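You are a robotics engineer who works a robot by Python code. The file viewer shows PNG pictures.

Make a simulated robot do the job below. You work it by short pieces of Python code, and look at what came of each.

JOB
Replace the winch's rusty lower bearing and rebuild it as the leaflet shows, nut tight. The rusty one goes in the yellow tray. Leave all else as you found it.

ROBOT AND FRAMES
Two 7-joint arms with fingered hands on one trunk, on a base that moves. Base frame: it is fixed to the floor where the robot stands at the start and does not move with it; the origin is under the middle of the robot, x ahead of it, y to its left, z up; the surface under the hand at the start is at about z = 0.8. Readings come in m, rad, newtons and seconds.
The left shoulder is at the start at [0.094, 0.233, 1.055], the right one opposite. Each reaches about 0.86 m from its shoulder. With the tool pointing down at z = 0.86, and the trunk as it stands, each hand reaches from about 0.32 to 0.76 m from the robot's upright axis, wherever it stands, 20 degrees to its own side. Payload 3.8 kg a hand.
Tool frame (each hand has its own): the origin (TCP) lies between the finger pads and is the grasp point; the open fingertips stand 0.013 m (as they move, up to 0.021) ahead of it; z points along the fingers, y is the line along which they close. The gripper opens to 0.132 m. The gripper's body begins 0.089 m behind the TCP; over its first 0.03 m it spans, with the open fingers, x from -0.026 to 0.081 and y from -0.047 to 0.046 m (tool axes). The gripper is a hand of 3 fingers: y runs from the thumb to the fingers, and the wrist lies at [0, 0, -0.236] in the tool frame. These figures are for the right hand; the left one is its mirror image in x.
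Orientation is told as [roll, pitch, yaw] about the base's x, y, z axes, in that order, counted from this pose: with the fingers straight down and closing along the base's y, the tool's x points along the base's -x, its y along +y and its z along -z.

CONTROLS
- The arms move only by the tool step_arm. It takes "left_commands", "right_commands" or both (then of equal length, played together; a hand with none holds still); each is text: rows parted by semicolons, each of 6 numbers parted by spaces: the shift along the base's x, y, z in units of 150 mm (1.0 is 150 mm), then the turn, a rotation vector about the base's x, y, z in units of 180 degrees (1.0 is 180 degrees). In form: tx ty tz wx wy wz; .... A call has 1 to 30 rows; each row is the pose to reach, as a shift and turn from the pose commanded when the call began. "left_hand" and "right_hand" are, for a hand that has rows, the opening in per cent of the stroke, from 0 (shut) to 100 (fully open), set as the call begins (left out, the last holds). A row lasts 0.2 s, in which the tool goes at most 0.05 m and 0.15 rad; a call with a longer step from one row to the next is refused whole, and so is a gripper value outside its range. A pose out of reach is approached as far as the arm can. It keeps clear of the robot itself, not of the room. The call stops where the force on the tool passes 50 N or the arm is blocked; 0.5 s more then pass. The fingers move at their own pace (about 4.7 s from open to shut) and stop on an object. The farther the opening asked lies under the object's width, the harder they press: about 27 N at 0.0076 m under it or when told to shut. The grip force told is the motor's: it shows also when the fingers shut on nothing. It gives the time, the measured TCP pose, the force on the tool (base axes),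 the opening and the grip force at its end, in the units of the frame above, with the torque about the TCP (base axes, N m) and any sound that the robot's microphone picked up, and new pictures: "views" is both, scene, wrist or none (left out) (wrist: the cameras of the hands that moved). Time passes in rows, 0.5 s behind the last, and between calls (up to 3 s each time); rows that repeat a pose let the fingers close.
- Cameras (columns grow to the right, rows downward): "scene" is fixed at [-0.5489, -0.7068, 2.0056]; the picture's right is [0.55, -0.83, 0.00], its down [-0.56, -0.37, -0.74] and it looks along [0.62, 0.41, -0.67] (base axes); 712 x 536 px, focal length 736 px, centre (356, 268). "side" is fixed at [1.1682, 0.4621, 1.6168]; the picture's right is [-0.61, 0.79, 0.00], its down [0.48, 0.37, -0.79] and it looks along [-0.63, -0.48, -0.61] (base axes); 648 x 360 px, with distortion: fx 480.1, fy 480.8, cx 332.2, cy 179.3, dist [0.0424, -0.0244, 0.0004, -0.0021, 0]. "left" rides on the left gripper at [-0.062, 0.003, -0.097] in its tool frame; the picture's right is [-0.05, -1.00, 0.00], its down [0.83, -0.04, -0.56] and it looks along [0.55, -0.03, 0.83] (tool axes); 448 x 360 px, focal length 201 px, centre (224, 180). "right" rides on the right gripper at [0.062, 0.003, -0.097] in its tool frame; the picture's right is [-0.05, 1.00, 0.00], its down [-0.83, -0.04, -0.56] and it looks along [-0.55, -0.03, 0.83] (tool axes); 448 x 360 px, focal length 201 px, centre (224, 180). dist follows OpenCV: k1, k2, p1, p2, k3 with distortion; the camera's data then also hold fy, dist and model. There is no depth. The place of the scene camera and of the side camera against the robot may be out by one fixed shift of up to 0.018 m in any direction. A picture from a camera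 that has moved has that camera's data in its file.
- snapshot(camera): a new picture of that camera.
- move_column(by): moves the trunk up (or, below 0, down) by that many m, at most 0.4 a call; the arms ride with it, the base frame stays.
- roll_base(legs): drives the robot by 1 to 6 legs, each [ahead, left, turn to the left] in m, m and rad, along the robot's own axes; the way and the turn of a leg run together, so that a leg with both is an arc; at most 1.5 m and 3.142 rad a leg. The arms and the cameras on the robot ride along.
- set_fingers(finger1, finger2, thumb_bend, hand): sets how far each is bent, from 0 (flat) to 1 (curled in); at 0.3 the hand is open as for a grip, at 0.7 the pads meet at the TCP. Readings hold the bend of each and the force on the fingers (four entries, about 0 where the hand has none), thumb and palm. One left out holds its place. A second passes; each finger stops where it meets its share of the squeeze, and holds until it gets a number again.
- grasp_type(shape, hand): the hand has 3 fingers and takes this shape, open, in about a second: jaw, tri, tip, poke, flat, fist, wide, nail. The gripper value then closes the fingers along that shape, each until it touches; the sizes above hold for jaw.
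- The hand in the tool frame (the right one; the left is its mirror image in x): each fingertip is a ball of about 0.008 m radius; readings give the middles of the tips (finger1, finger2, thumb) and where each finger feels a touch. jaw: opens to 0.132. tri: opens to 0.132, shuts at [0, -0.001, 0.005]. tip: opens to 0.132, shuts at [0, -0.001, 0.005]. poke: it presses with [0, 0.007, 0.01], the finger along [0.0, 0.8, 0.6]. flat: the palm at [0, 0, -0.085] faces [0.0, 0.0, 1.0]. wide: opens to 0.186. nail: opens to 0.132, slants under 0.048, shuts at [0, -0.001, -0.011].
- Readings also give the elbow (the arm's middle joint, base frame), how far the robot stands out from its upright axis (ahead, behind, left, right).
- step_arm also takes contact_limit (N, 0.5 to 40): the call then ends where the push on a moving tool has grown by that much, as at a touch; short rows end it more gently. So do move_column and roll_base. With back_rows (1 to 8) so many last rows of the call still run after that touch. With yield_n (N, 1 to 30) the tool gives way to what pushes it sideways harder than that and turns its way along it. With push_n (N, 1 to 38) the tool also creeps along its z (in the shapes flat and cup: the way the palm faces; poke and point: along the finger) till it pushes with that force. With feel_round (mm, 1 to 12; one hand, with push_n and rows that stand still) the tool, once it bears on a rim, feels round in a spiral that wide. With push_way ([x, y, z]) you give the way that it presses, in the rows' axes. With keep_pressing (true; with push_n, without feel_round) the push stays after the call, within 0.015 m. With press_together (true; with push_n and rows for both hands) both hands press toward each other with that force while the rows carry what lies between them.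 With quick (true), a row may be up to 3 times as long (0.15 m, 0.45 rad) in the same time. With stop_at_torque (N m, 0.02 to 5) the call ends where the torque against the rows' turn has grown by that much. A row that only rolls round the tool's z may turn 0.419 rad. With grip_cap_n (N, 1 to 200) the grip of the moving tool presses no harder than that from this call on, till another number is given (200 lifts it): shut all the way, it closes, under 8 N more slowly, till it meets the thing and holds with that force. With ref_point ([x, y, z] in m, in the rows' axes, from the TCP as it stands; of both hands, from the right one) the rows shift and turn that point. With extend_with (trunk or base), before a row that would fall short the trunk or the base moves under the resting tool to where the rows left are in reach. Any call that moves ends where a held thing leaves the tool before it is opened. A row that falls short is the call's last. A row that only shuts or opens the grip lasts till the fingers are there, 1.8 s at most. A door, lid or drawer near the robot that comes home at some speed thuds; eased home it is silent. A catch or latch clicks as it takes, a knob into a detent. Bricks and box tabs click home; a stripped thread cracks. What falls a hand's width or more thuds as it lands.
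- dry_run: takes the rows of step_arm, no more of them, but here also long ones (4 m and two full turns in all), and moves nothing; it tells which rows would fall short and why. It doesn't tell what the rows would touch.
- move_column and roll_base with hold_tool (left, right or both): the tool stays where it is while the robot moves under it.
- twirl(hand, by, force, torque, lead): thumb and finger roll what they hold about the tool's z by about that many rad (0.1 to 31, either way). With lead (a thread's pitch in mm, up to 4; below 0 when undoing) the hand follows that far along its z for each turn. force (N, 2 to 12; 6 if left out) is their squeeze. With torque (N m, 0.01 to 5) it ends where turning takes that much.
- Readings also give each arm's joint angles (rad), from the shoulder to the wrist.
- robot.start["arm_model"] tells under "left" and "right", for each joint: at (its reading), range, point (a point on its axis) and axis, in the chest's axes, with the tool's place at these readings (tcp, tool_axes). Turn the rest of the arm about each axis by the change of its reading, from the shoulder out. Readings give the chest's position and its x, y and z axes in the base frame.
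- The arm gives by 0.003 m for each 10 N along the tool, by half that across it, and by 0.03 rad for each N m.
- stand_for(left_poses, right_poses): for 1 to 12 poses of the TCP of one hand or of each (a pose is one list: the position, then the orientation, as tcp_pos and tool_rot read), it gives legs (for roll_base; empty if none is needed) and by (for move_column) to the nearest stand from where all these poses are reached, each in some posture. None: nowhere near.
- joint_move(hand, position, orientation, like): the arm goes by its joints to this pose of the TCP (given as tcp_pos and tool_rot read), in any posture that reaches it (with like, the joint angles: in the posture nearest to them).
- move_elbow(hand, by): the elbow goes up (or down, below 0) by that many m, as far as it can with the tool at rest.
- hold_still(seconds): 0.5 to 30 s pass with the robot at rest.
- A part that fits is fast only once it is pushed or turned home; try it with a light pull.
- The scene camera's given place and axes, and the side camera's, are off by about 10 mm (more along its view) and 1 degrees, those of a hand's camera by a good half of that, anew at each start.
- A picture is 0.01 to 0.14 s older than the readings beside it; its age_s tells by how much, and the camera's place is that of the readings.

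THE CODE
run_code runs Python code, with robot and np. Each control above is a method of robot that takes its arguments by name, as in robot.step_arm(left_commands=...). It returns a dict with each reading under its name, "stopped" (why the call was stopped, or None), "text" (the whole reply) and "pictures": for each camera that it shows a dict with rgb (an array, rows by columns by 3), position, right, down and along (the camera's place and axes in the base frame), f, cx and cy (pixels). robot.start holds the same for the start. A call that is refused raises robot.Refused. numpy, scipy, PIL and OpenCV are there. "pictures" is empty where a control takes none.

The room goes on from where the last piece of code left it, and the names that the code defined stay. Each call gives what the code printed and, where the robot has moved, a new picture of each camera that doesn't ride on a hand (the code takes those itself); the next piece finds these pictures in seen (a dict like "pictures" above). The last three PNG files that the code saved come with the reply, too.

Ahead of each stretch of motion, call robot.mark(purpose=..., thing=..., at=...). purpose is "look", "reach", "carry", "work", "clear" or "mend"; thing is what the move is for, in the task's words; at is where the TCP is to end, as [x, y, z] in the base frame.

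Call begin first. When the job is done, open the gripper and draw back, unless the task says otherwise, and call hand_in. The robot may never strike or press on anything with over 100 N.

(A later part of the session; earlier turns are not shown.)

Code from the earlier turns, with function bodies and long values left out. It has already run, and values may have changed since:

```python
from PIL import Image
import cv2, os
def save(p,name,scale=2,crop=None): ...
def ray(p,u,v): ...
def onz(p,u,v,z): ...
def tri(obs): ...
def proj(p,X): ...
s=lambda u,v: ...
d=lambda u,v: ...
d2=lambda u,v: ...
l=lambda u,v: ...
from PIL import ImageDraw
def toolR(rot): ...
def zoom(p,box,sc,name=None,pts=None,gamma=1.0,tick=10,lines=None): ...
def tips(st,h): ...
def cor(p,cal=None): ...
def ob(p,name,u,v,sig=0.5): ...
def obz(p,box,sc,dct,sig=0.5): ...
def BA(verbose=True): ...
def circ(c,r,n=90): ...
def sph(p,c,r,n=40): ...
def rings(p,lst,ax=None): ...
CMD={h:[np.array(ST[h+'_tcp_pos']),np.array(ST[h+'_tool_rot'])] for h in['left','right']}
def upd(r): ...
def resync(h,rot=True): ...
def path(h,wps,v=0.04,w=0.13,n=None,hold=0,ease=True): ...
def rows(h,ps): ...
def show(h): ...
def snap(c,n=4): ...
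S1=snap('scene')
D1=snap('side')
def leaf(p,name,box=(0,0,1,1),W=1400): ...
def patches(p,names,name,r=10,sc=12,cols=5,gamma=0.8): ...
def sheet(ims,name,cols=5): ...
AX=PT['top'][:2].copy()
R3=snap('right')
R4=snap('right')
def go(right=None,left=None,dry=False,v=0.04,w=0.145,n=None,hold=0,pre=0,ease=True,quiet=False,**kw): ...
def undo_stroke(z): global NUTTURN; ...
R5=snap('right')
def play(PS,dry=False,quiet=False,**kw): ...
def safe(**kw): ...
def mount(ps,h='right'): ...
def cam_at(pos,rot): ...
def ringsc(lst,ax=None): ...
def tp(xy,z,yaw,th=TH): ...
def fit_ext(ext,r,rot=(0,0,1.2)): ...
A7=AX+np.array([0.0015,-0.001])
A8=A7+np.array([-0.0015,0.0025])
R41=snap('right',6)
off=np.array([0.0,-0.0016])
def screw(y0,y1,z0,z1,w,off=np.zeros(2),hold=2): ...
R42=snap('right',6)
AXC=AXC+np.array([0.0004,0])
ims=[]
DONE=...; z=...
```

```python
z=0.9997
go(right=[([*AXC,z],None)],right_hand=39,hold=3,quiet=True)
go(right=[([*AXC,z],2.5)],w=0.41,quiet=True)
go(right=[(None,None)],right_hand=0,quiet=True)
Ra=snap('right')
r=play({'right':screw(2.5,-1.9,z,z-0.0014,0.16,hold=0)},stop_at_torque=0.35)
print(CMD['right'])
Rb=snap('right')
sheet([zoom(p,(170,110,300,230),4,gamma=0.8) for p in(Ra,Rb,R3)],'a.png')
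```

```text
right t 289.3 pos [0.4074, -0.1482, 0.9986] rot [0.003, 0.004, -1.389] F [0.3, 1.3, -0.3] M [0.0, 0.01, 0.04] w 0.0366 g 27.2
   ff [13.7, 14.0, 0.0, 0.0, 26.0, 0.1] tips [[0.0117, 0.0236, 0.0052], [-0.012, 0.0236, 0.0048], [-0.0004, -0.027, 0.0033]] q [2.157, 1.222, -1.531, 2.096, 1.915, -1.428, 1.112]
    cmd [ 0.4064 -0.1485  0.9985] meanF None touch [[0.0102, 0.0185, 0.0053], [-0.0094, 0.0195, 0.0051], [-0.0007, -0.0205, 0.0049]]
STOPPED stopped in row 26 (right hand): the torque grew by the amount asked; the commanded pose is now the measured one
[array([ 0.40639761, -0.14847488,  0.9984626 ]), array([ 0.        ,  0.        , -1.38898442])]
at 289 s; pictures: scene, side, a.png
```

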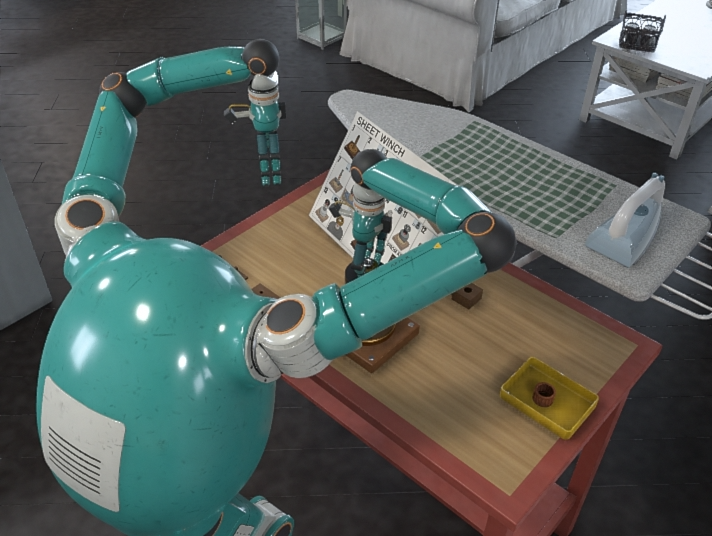

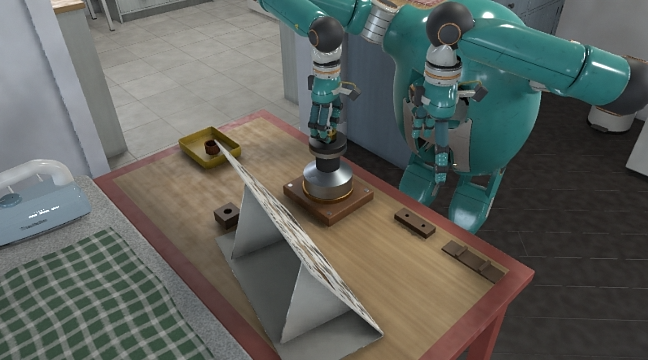

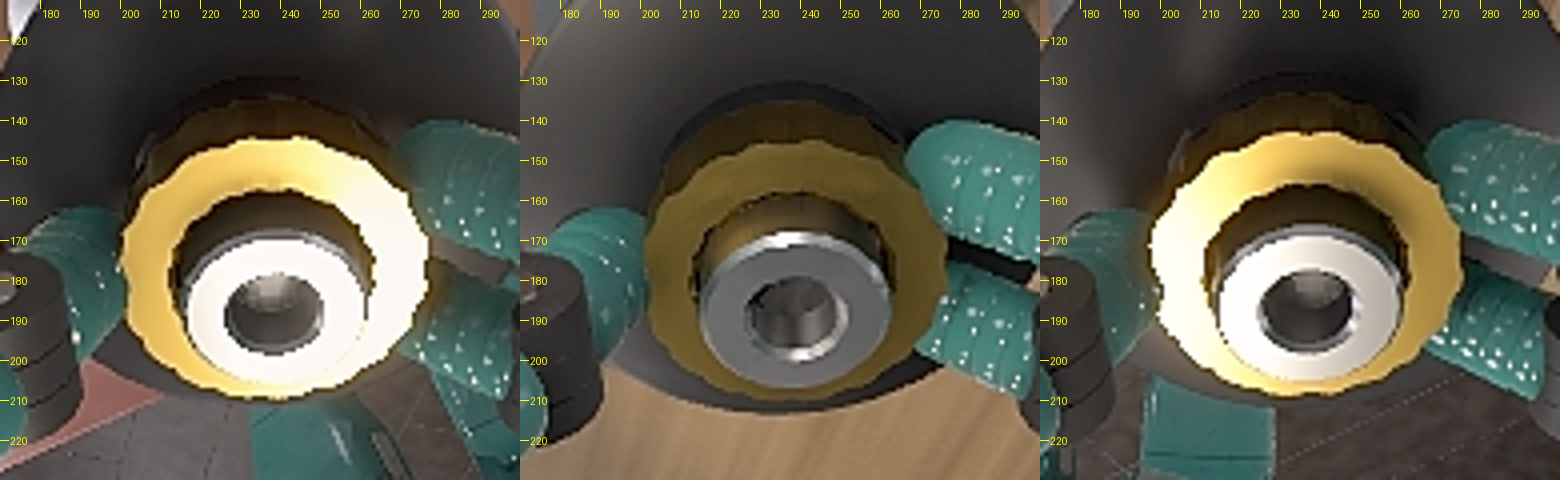

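```python
def nutpolar(p,ext):
    c=cam_at([0,0,0],(0,0,0));ce=fit_ext(ext,0.022,(0,0,0))[0]
    a=np.radians(np.arange(0,360,0.25));rr=np.linspace(0.012,0.025,130)
    X=ce+np.stack([np.outer(rr,np.cos(a)),np.outer(rr,np.sin(a)),np.zeros((len(rr),len(a)))],-1).reshape(-1,3)
    uv=(proj(c,X)-0.5).astype(np.float32).reshape(len(rr),len(a),2)
    im=cv2.remap(p['rgb'],uv[...,0],uv[...,1],cv2.INTER_CUBIC);im=Image.fromarray((255*(im/255.)**0.6).astype(np.uint8))
    dr=ImageDraw.Draw(im)
    for x in range(0,1440,80): dr.line([x,40,x,80],fill='red')
    return im
sheet([nutpolar(Ra,[199.5,277.7,143.8,210]),nutpolar(Rb,[199.5,277.3,144.5,210.3]),nutpolar(R3,[197,275.8,142.7,209]),nutpolar(R4,[197.5,275.5,142.5,208.5])],'a.png',1)
sheet([zoom(p,(190,125,290,220),7.5,gamma=0.6) for p in(Ra,Rb)],'b.png')
```

```text
at 289 s; pictures: a.png, b.png
```

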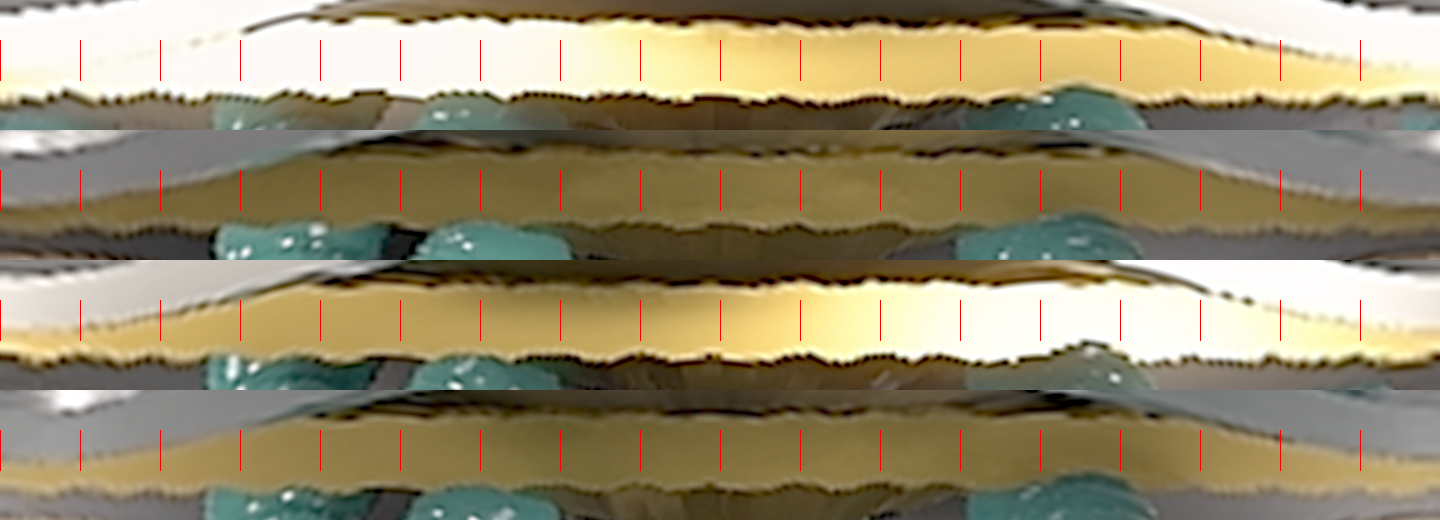

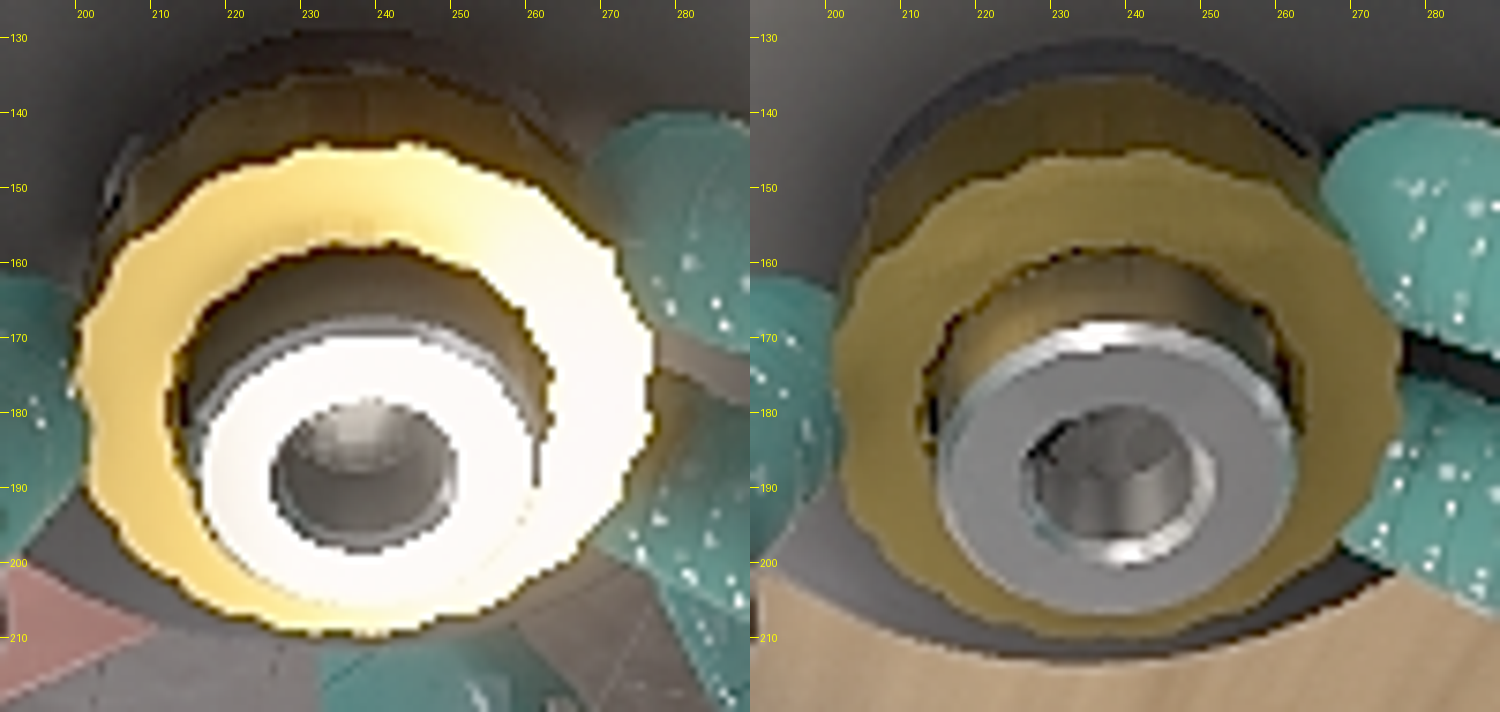

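```python
y=CMD['right'][1][2]
go(right=[(None,y-0.12)],w=0.03,hold=1,stop_at_torque=0.75)
Rc=snap('right')
sheet([nutpolar(Rb,[199.5,277.3,144.5,210.3]),nutpolar(Rc,[199.5,277.3,144.5,210.3])],'a.png',1)
```

```text
right t 291.4 pos [0.4063, -0.1465, 0.9995] rot [0.003, 0.003, -1.496] F [-1.5, 2.3, -0.1] M [0.03, -0.01, 0.43] w 0.0364 g 26.6
   ff [14.1, 12.9, 0.0, 0.0, 26.1, 0.1] tips [[0.0117, 0.0236, 0.0052], [-0.0115, 0.0248, 0.0056], [0.0001, -0.0272, 0.0041]] q [2.162, 1.22, -1.536, 2.096, 1.915, -1.424, 1.22]
    cmd [ 0.4064 -0.1485  0.9985] meanF None touch [[0.0085, 0.0186, 0.0045], [-0.01, 0.0199, 0.0056], [-0.0002, -0.0222, 0.0038]]
at 291 s; pictures: scene, side, a.png
```

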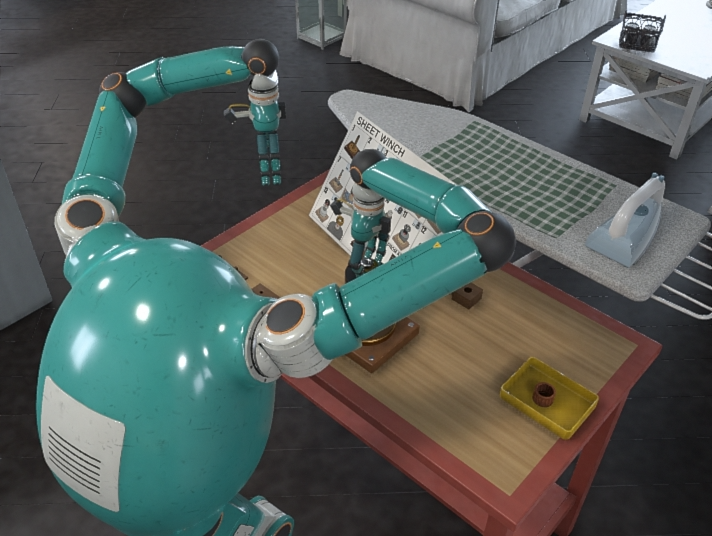

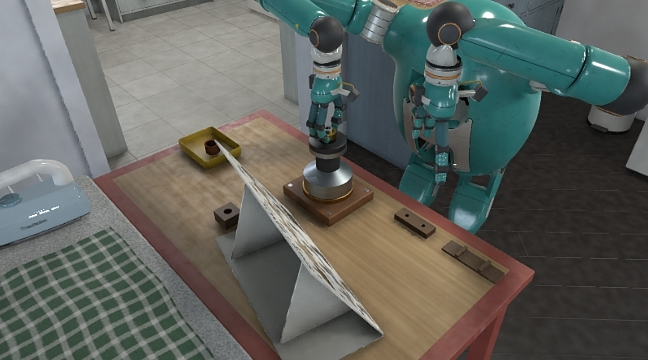

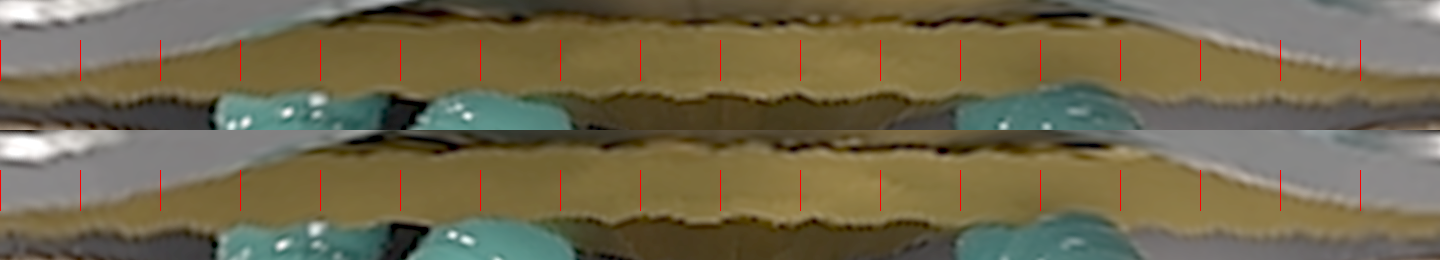

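```python
robot.mark(purpose='clear',thing='nut',at=[0.40,-0.36,1.12])
go(right=[(None,None)],right_hand=42,quiet=True)
y=CMD['right'][1][2]
safe(right=[([*AXC,1.06],y),([0.40,-0.24,1.11],y),([0.40,-0.36,1.12],y)],v=0.03,right_hand=100)
Df=snap('side',8);Sf=snap('scene',8);Rf=snap('right');Lf=snap('left')
sheet([zoom(Df,(292,120,362,210),9,gamma=.7),zoom(D1,(292,120,362,210),9,gamma=.7)],'a.png')
sheet([zoom(Sf,(335,245,400,310),9,gamma=.7),zoom(S1,(335,245,400,310),9,gamma=.7)],'b.png')
zoom(Rf,(0,0,448,360),2,'c.png',tick=40)
```

```text
11 every row is in reach
right t 295.2 pos [0.4007, -0.3613, 1.1193] rot [0.006, 0.005, -1.512] F [0.0, 0.9, 0.5] M [0.0, -0.02, 0.02] w 0.132 g 0.0
   ff [0.1, 0.0, 0.0, 0.1, 0.0, 0.1] tips [[0.0116, 0.0742, 0.0049], [-0.0117, 0.0741, 0.0045], [0.0003, -0.0753, 0.0047]] q [2.203, 1.733, -1.395, 1.888, 2.021, -1.836, 0.63]
    cmd [ 0.4  -0.36  1.12] meanF None touch None
at 295 s; pictures: scene, side, a.png, b.png, c.png
```

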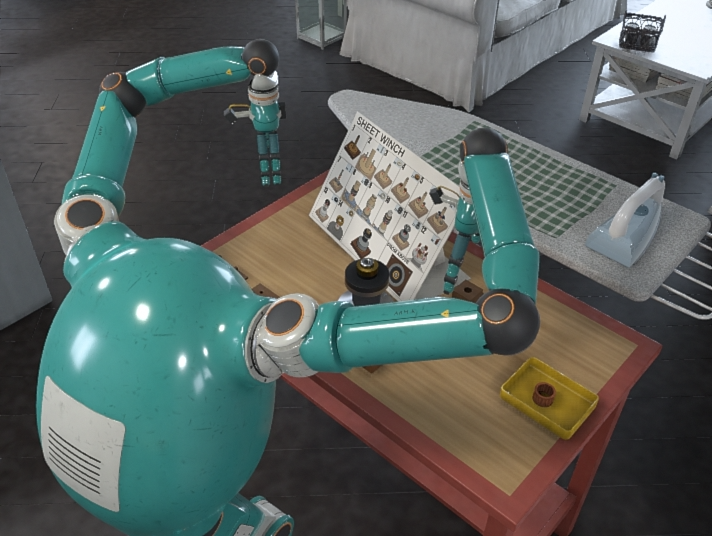

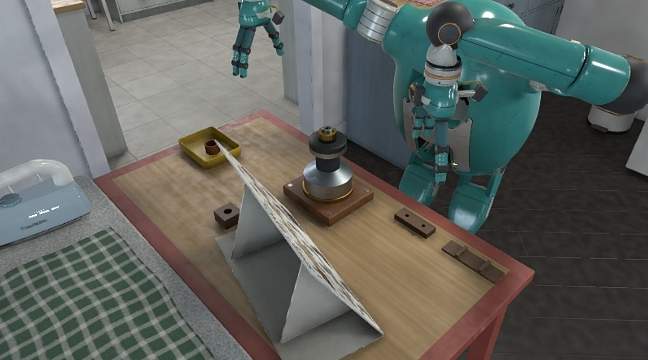

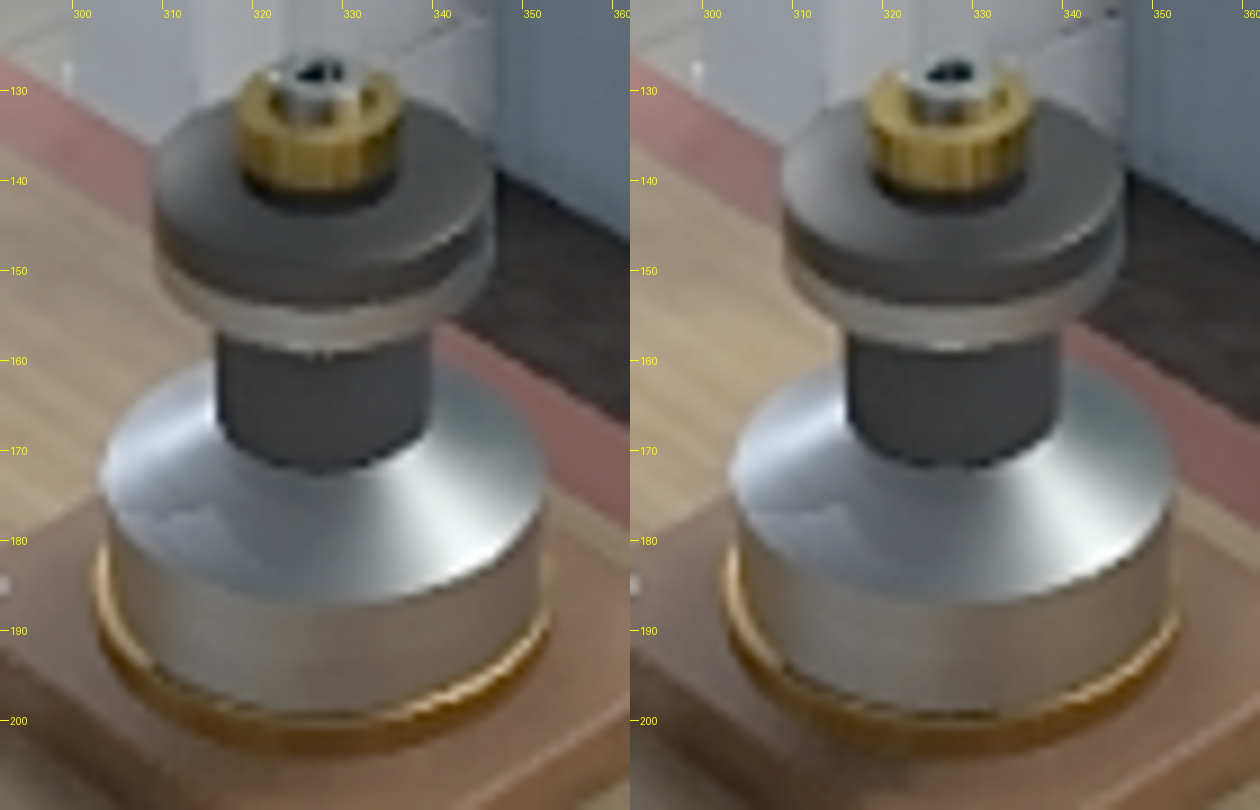

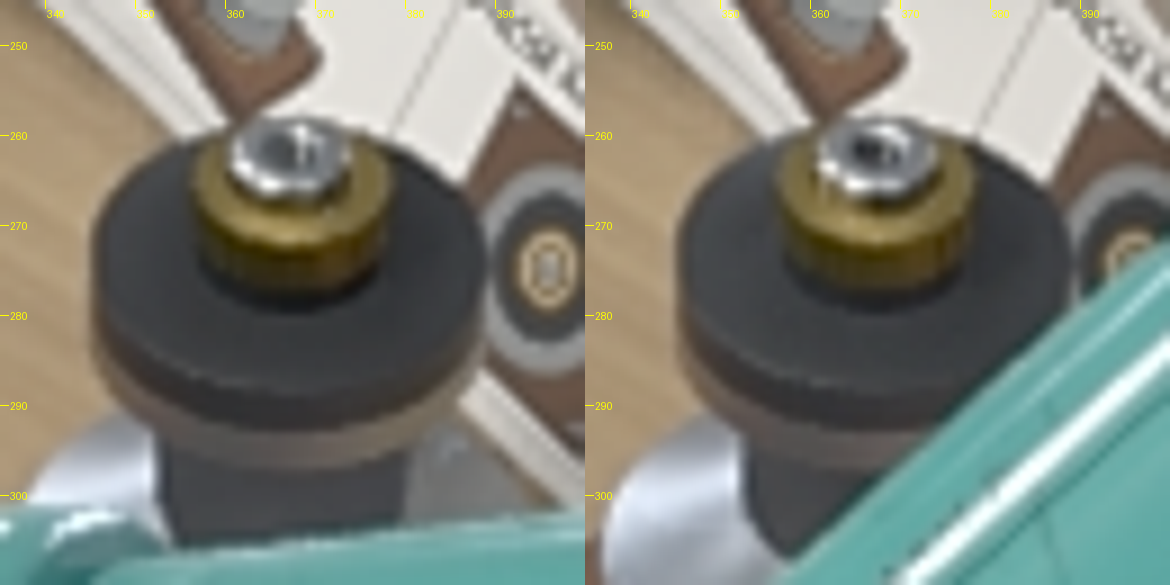

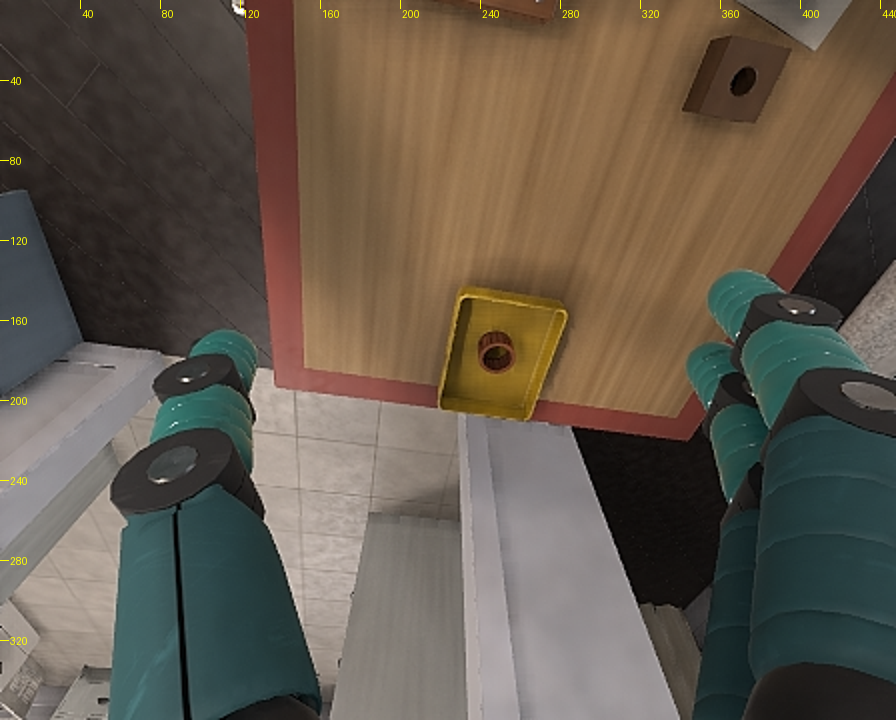

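Request:
hand_in()

```text
Handed in.
```

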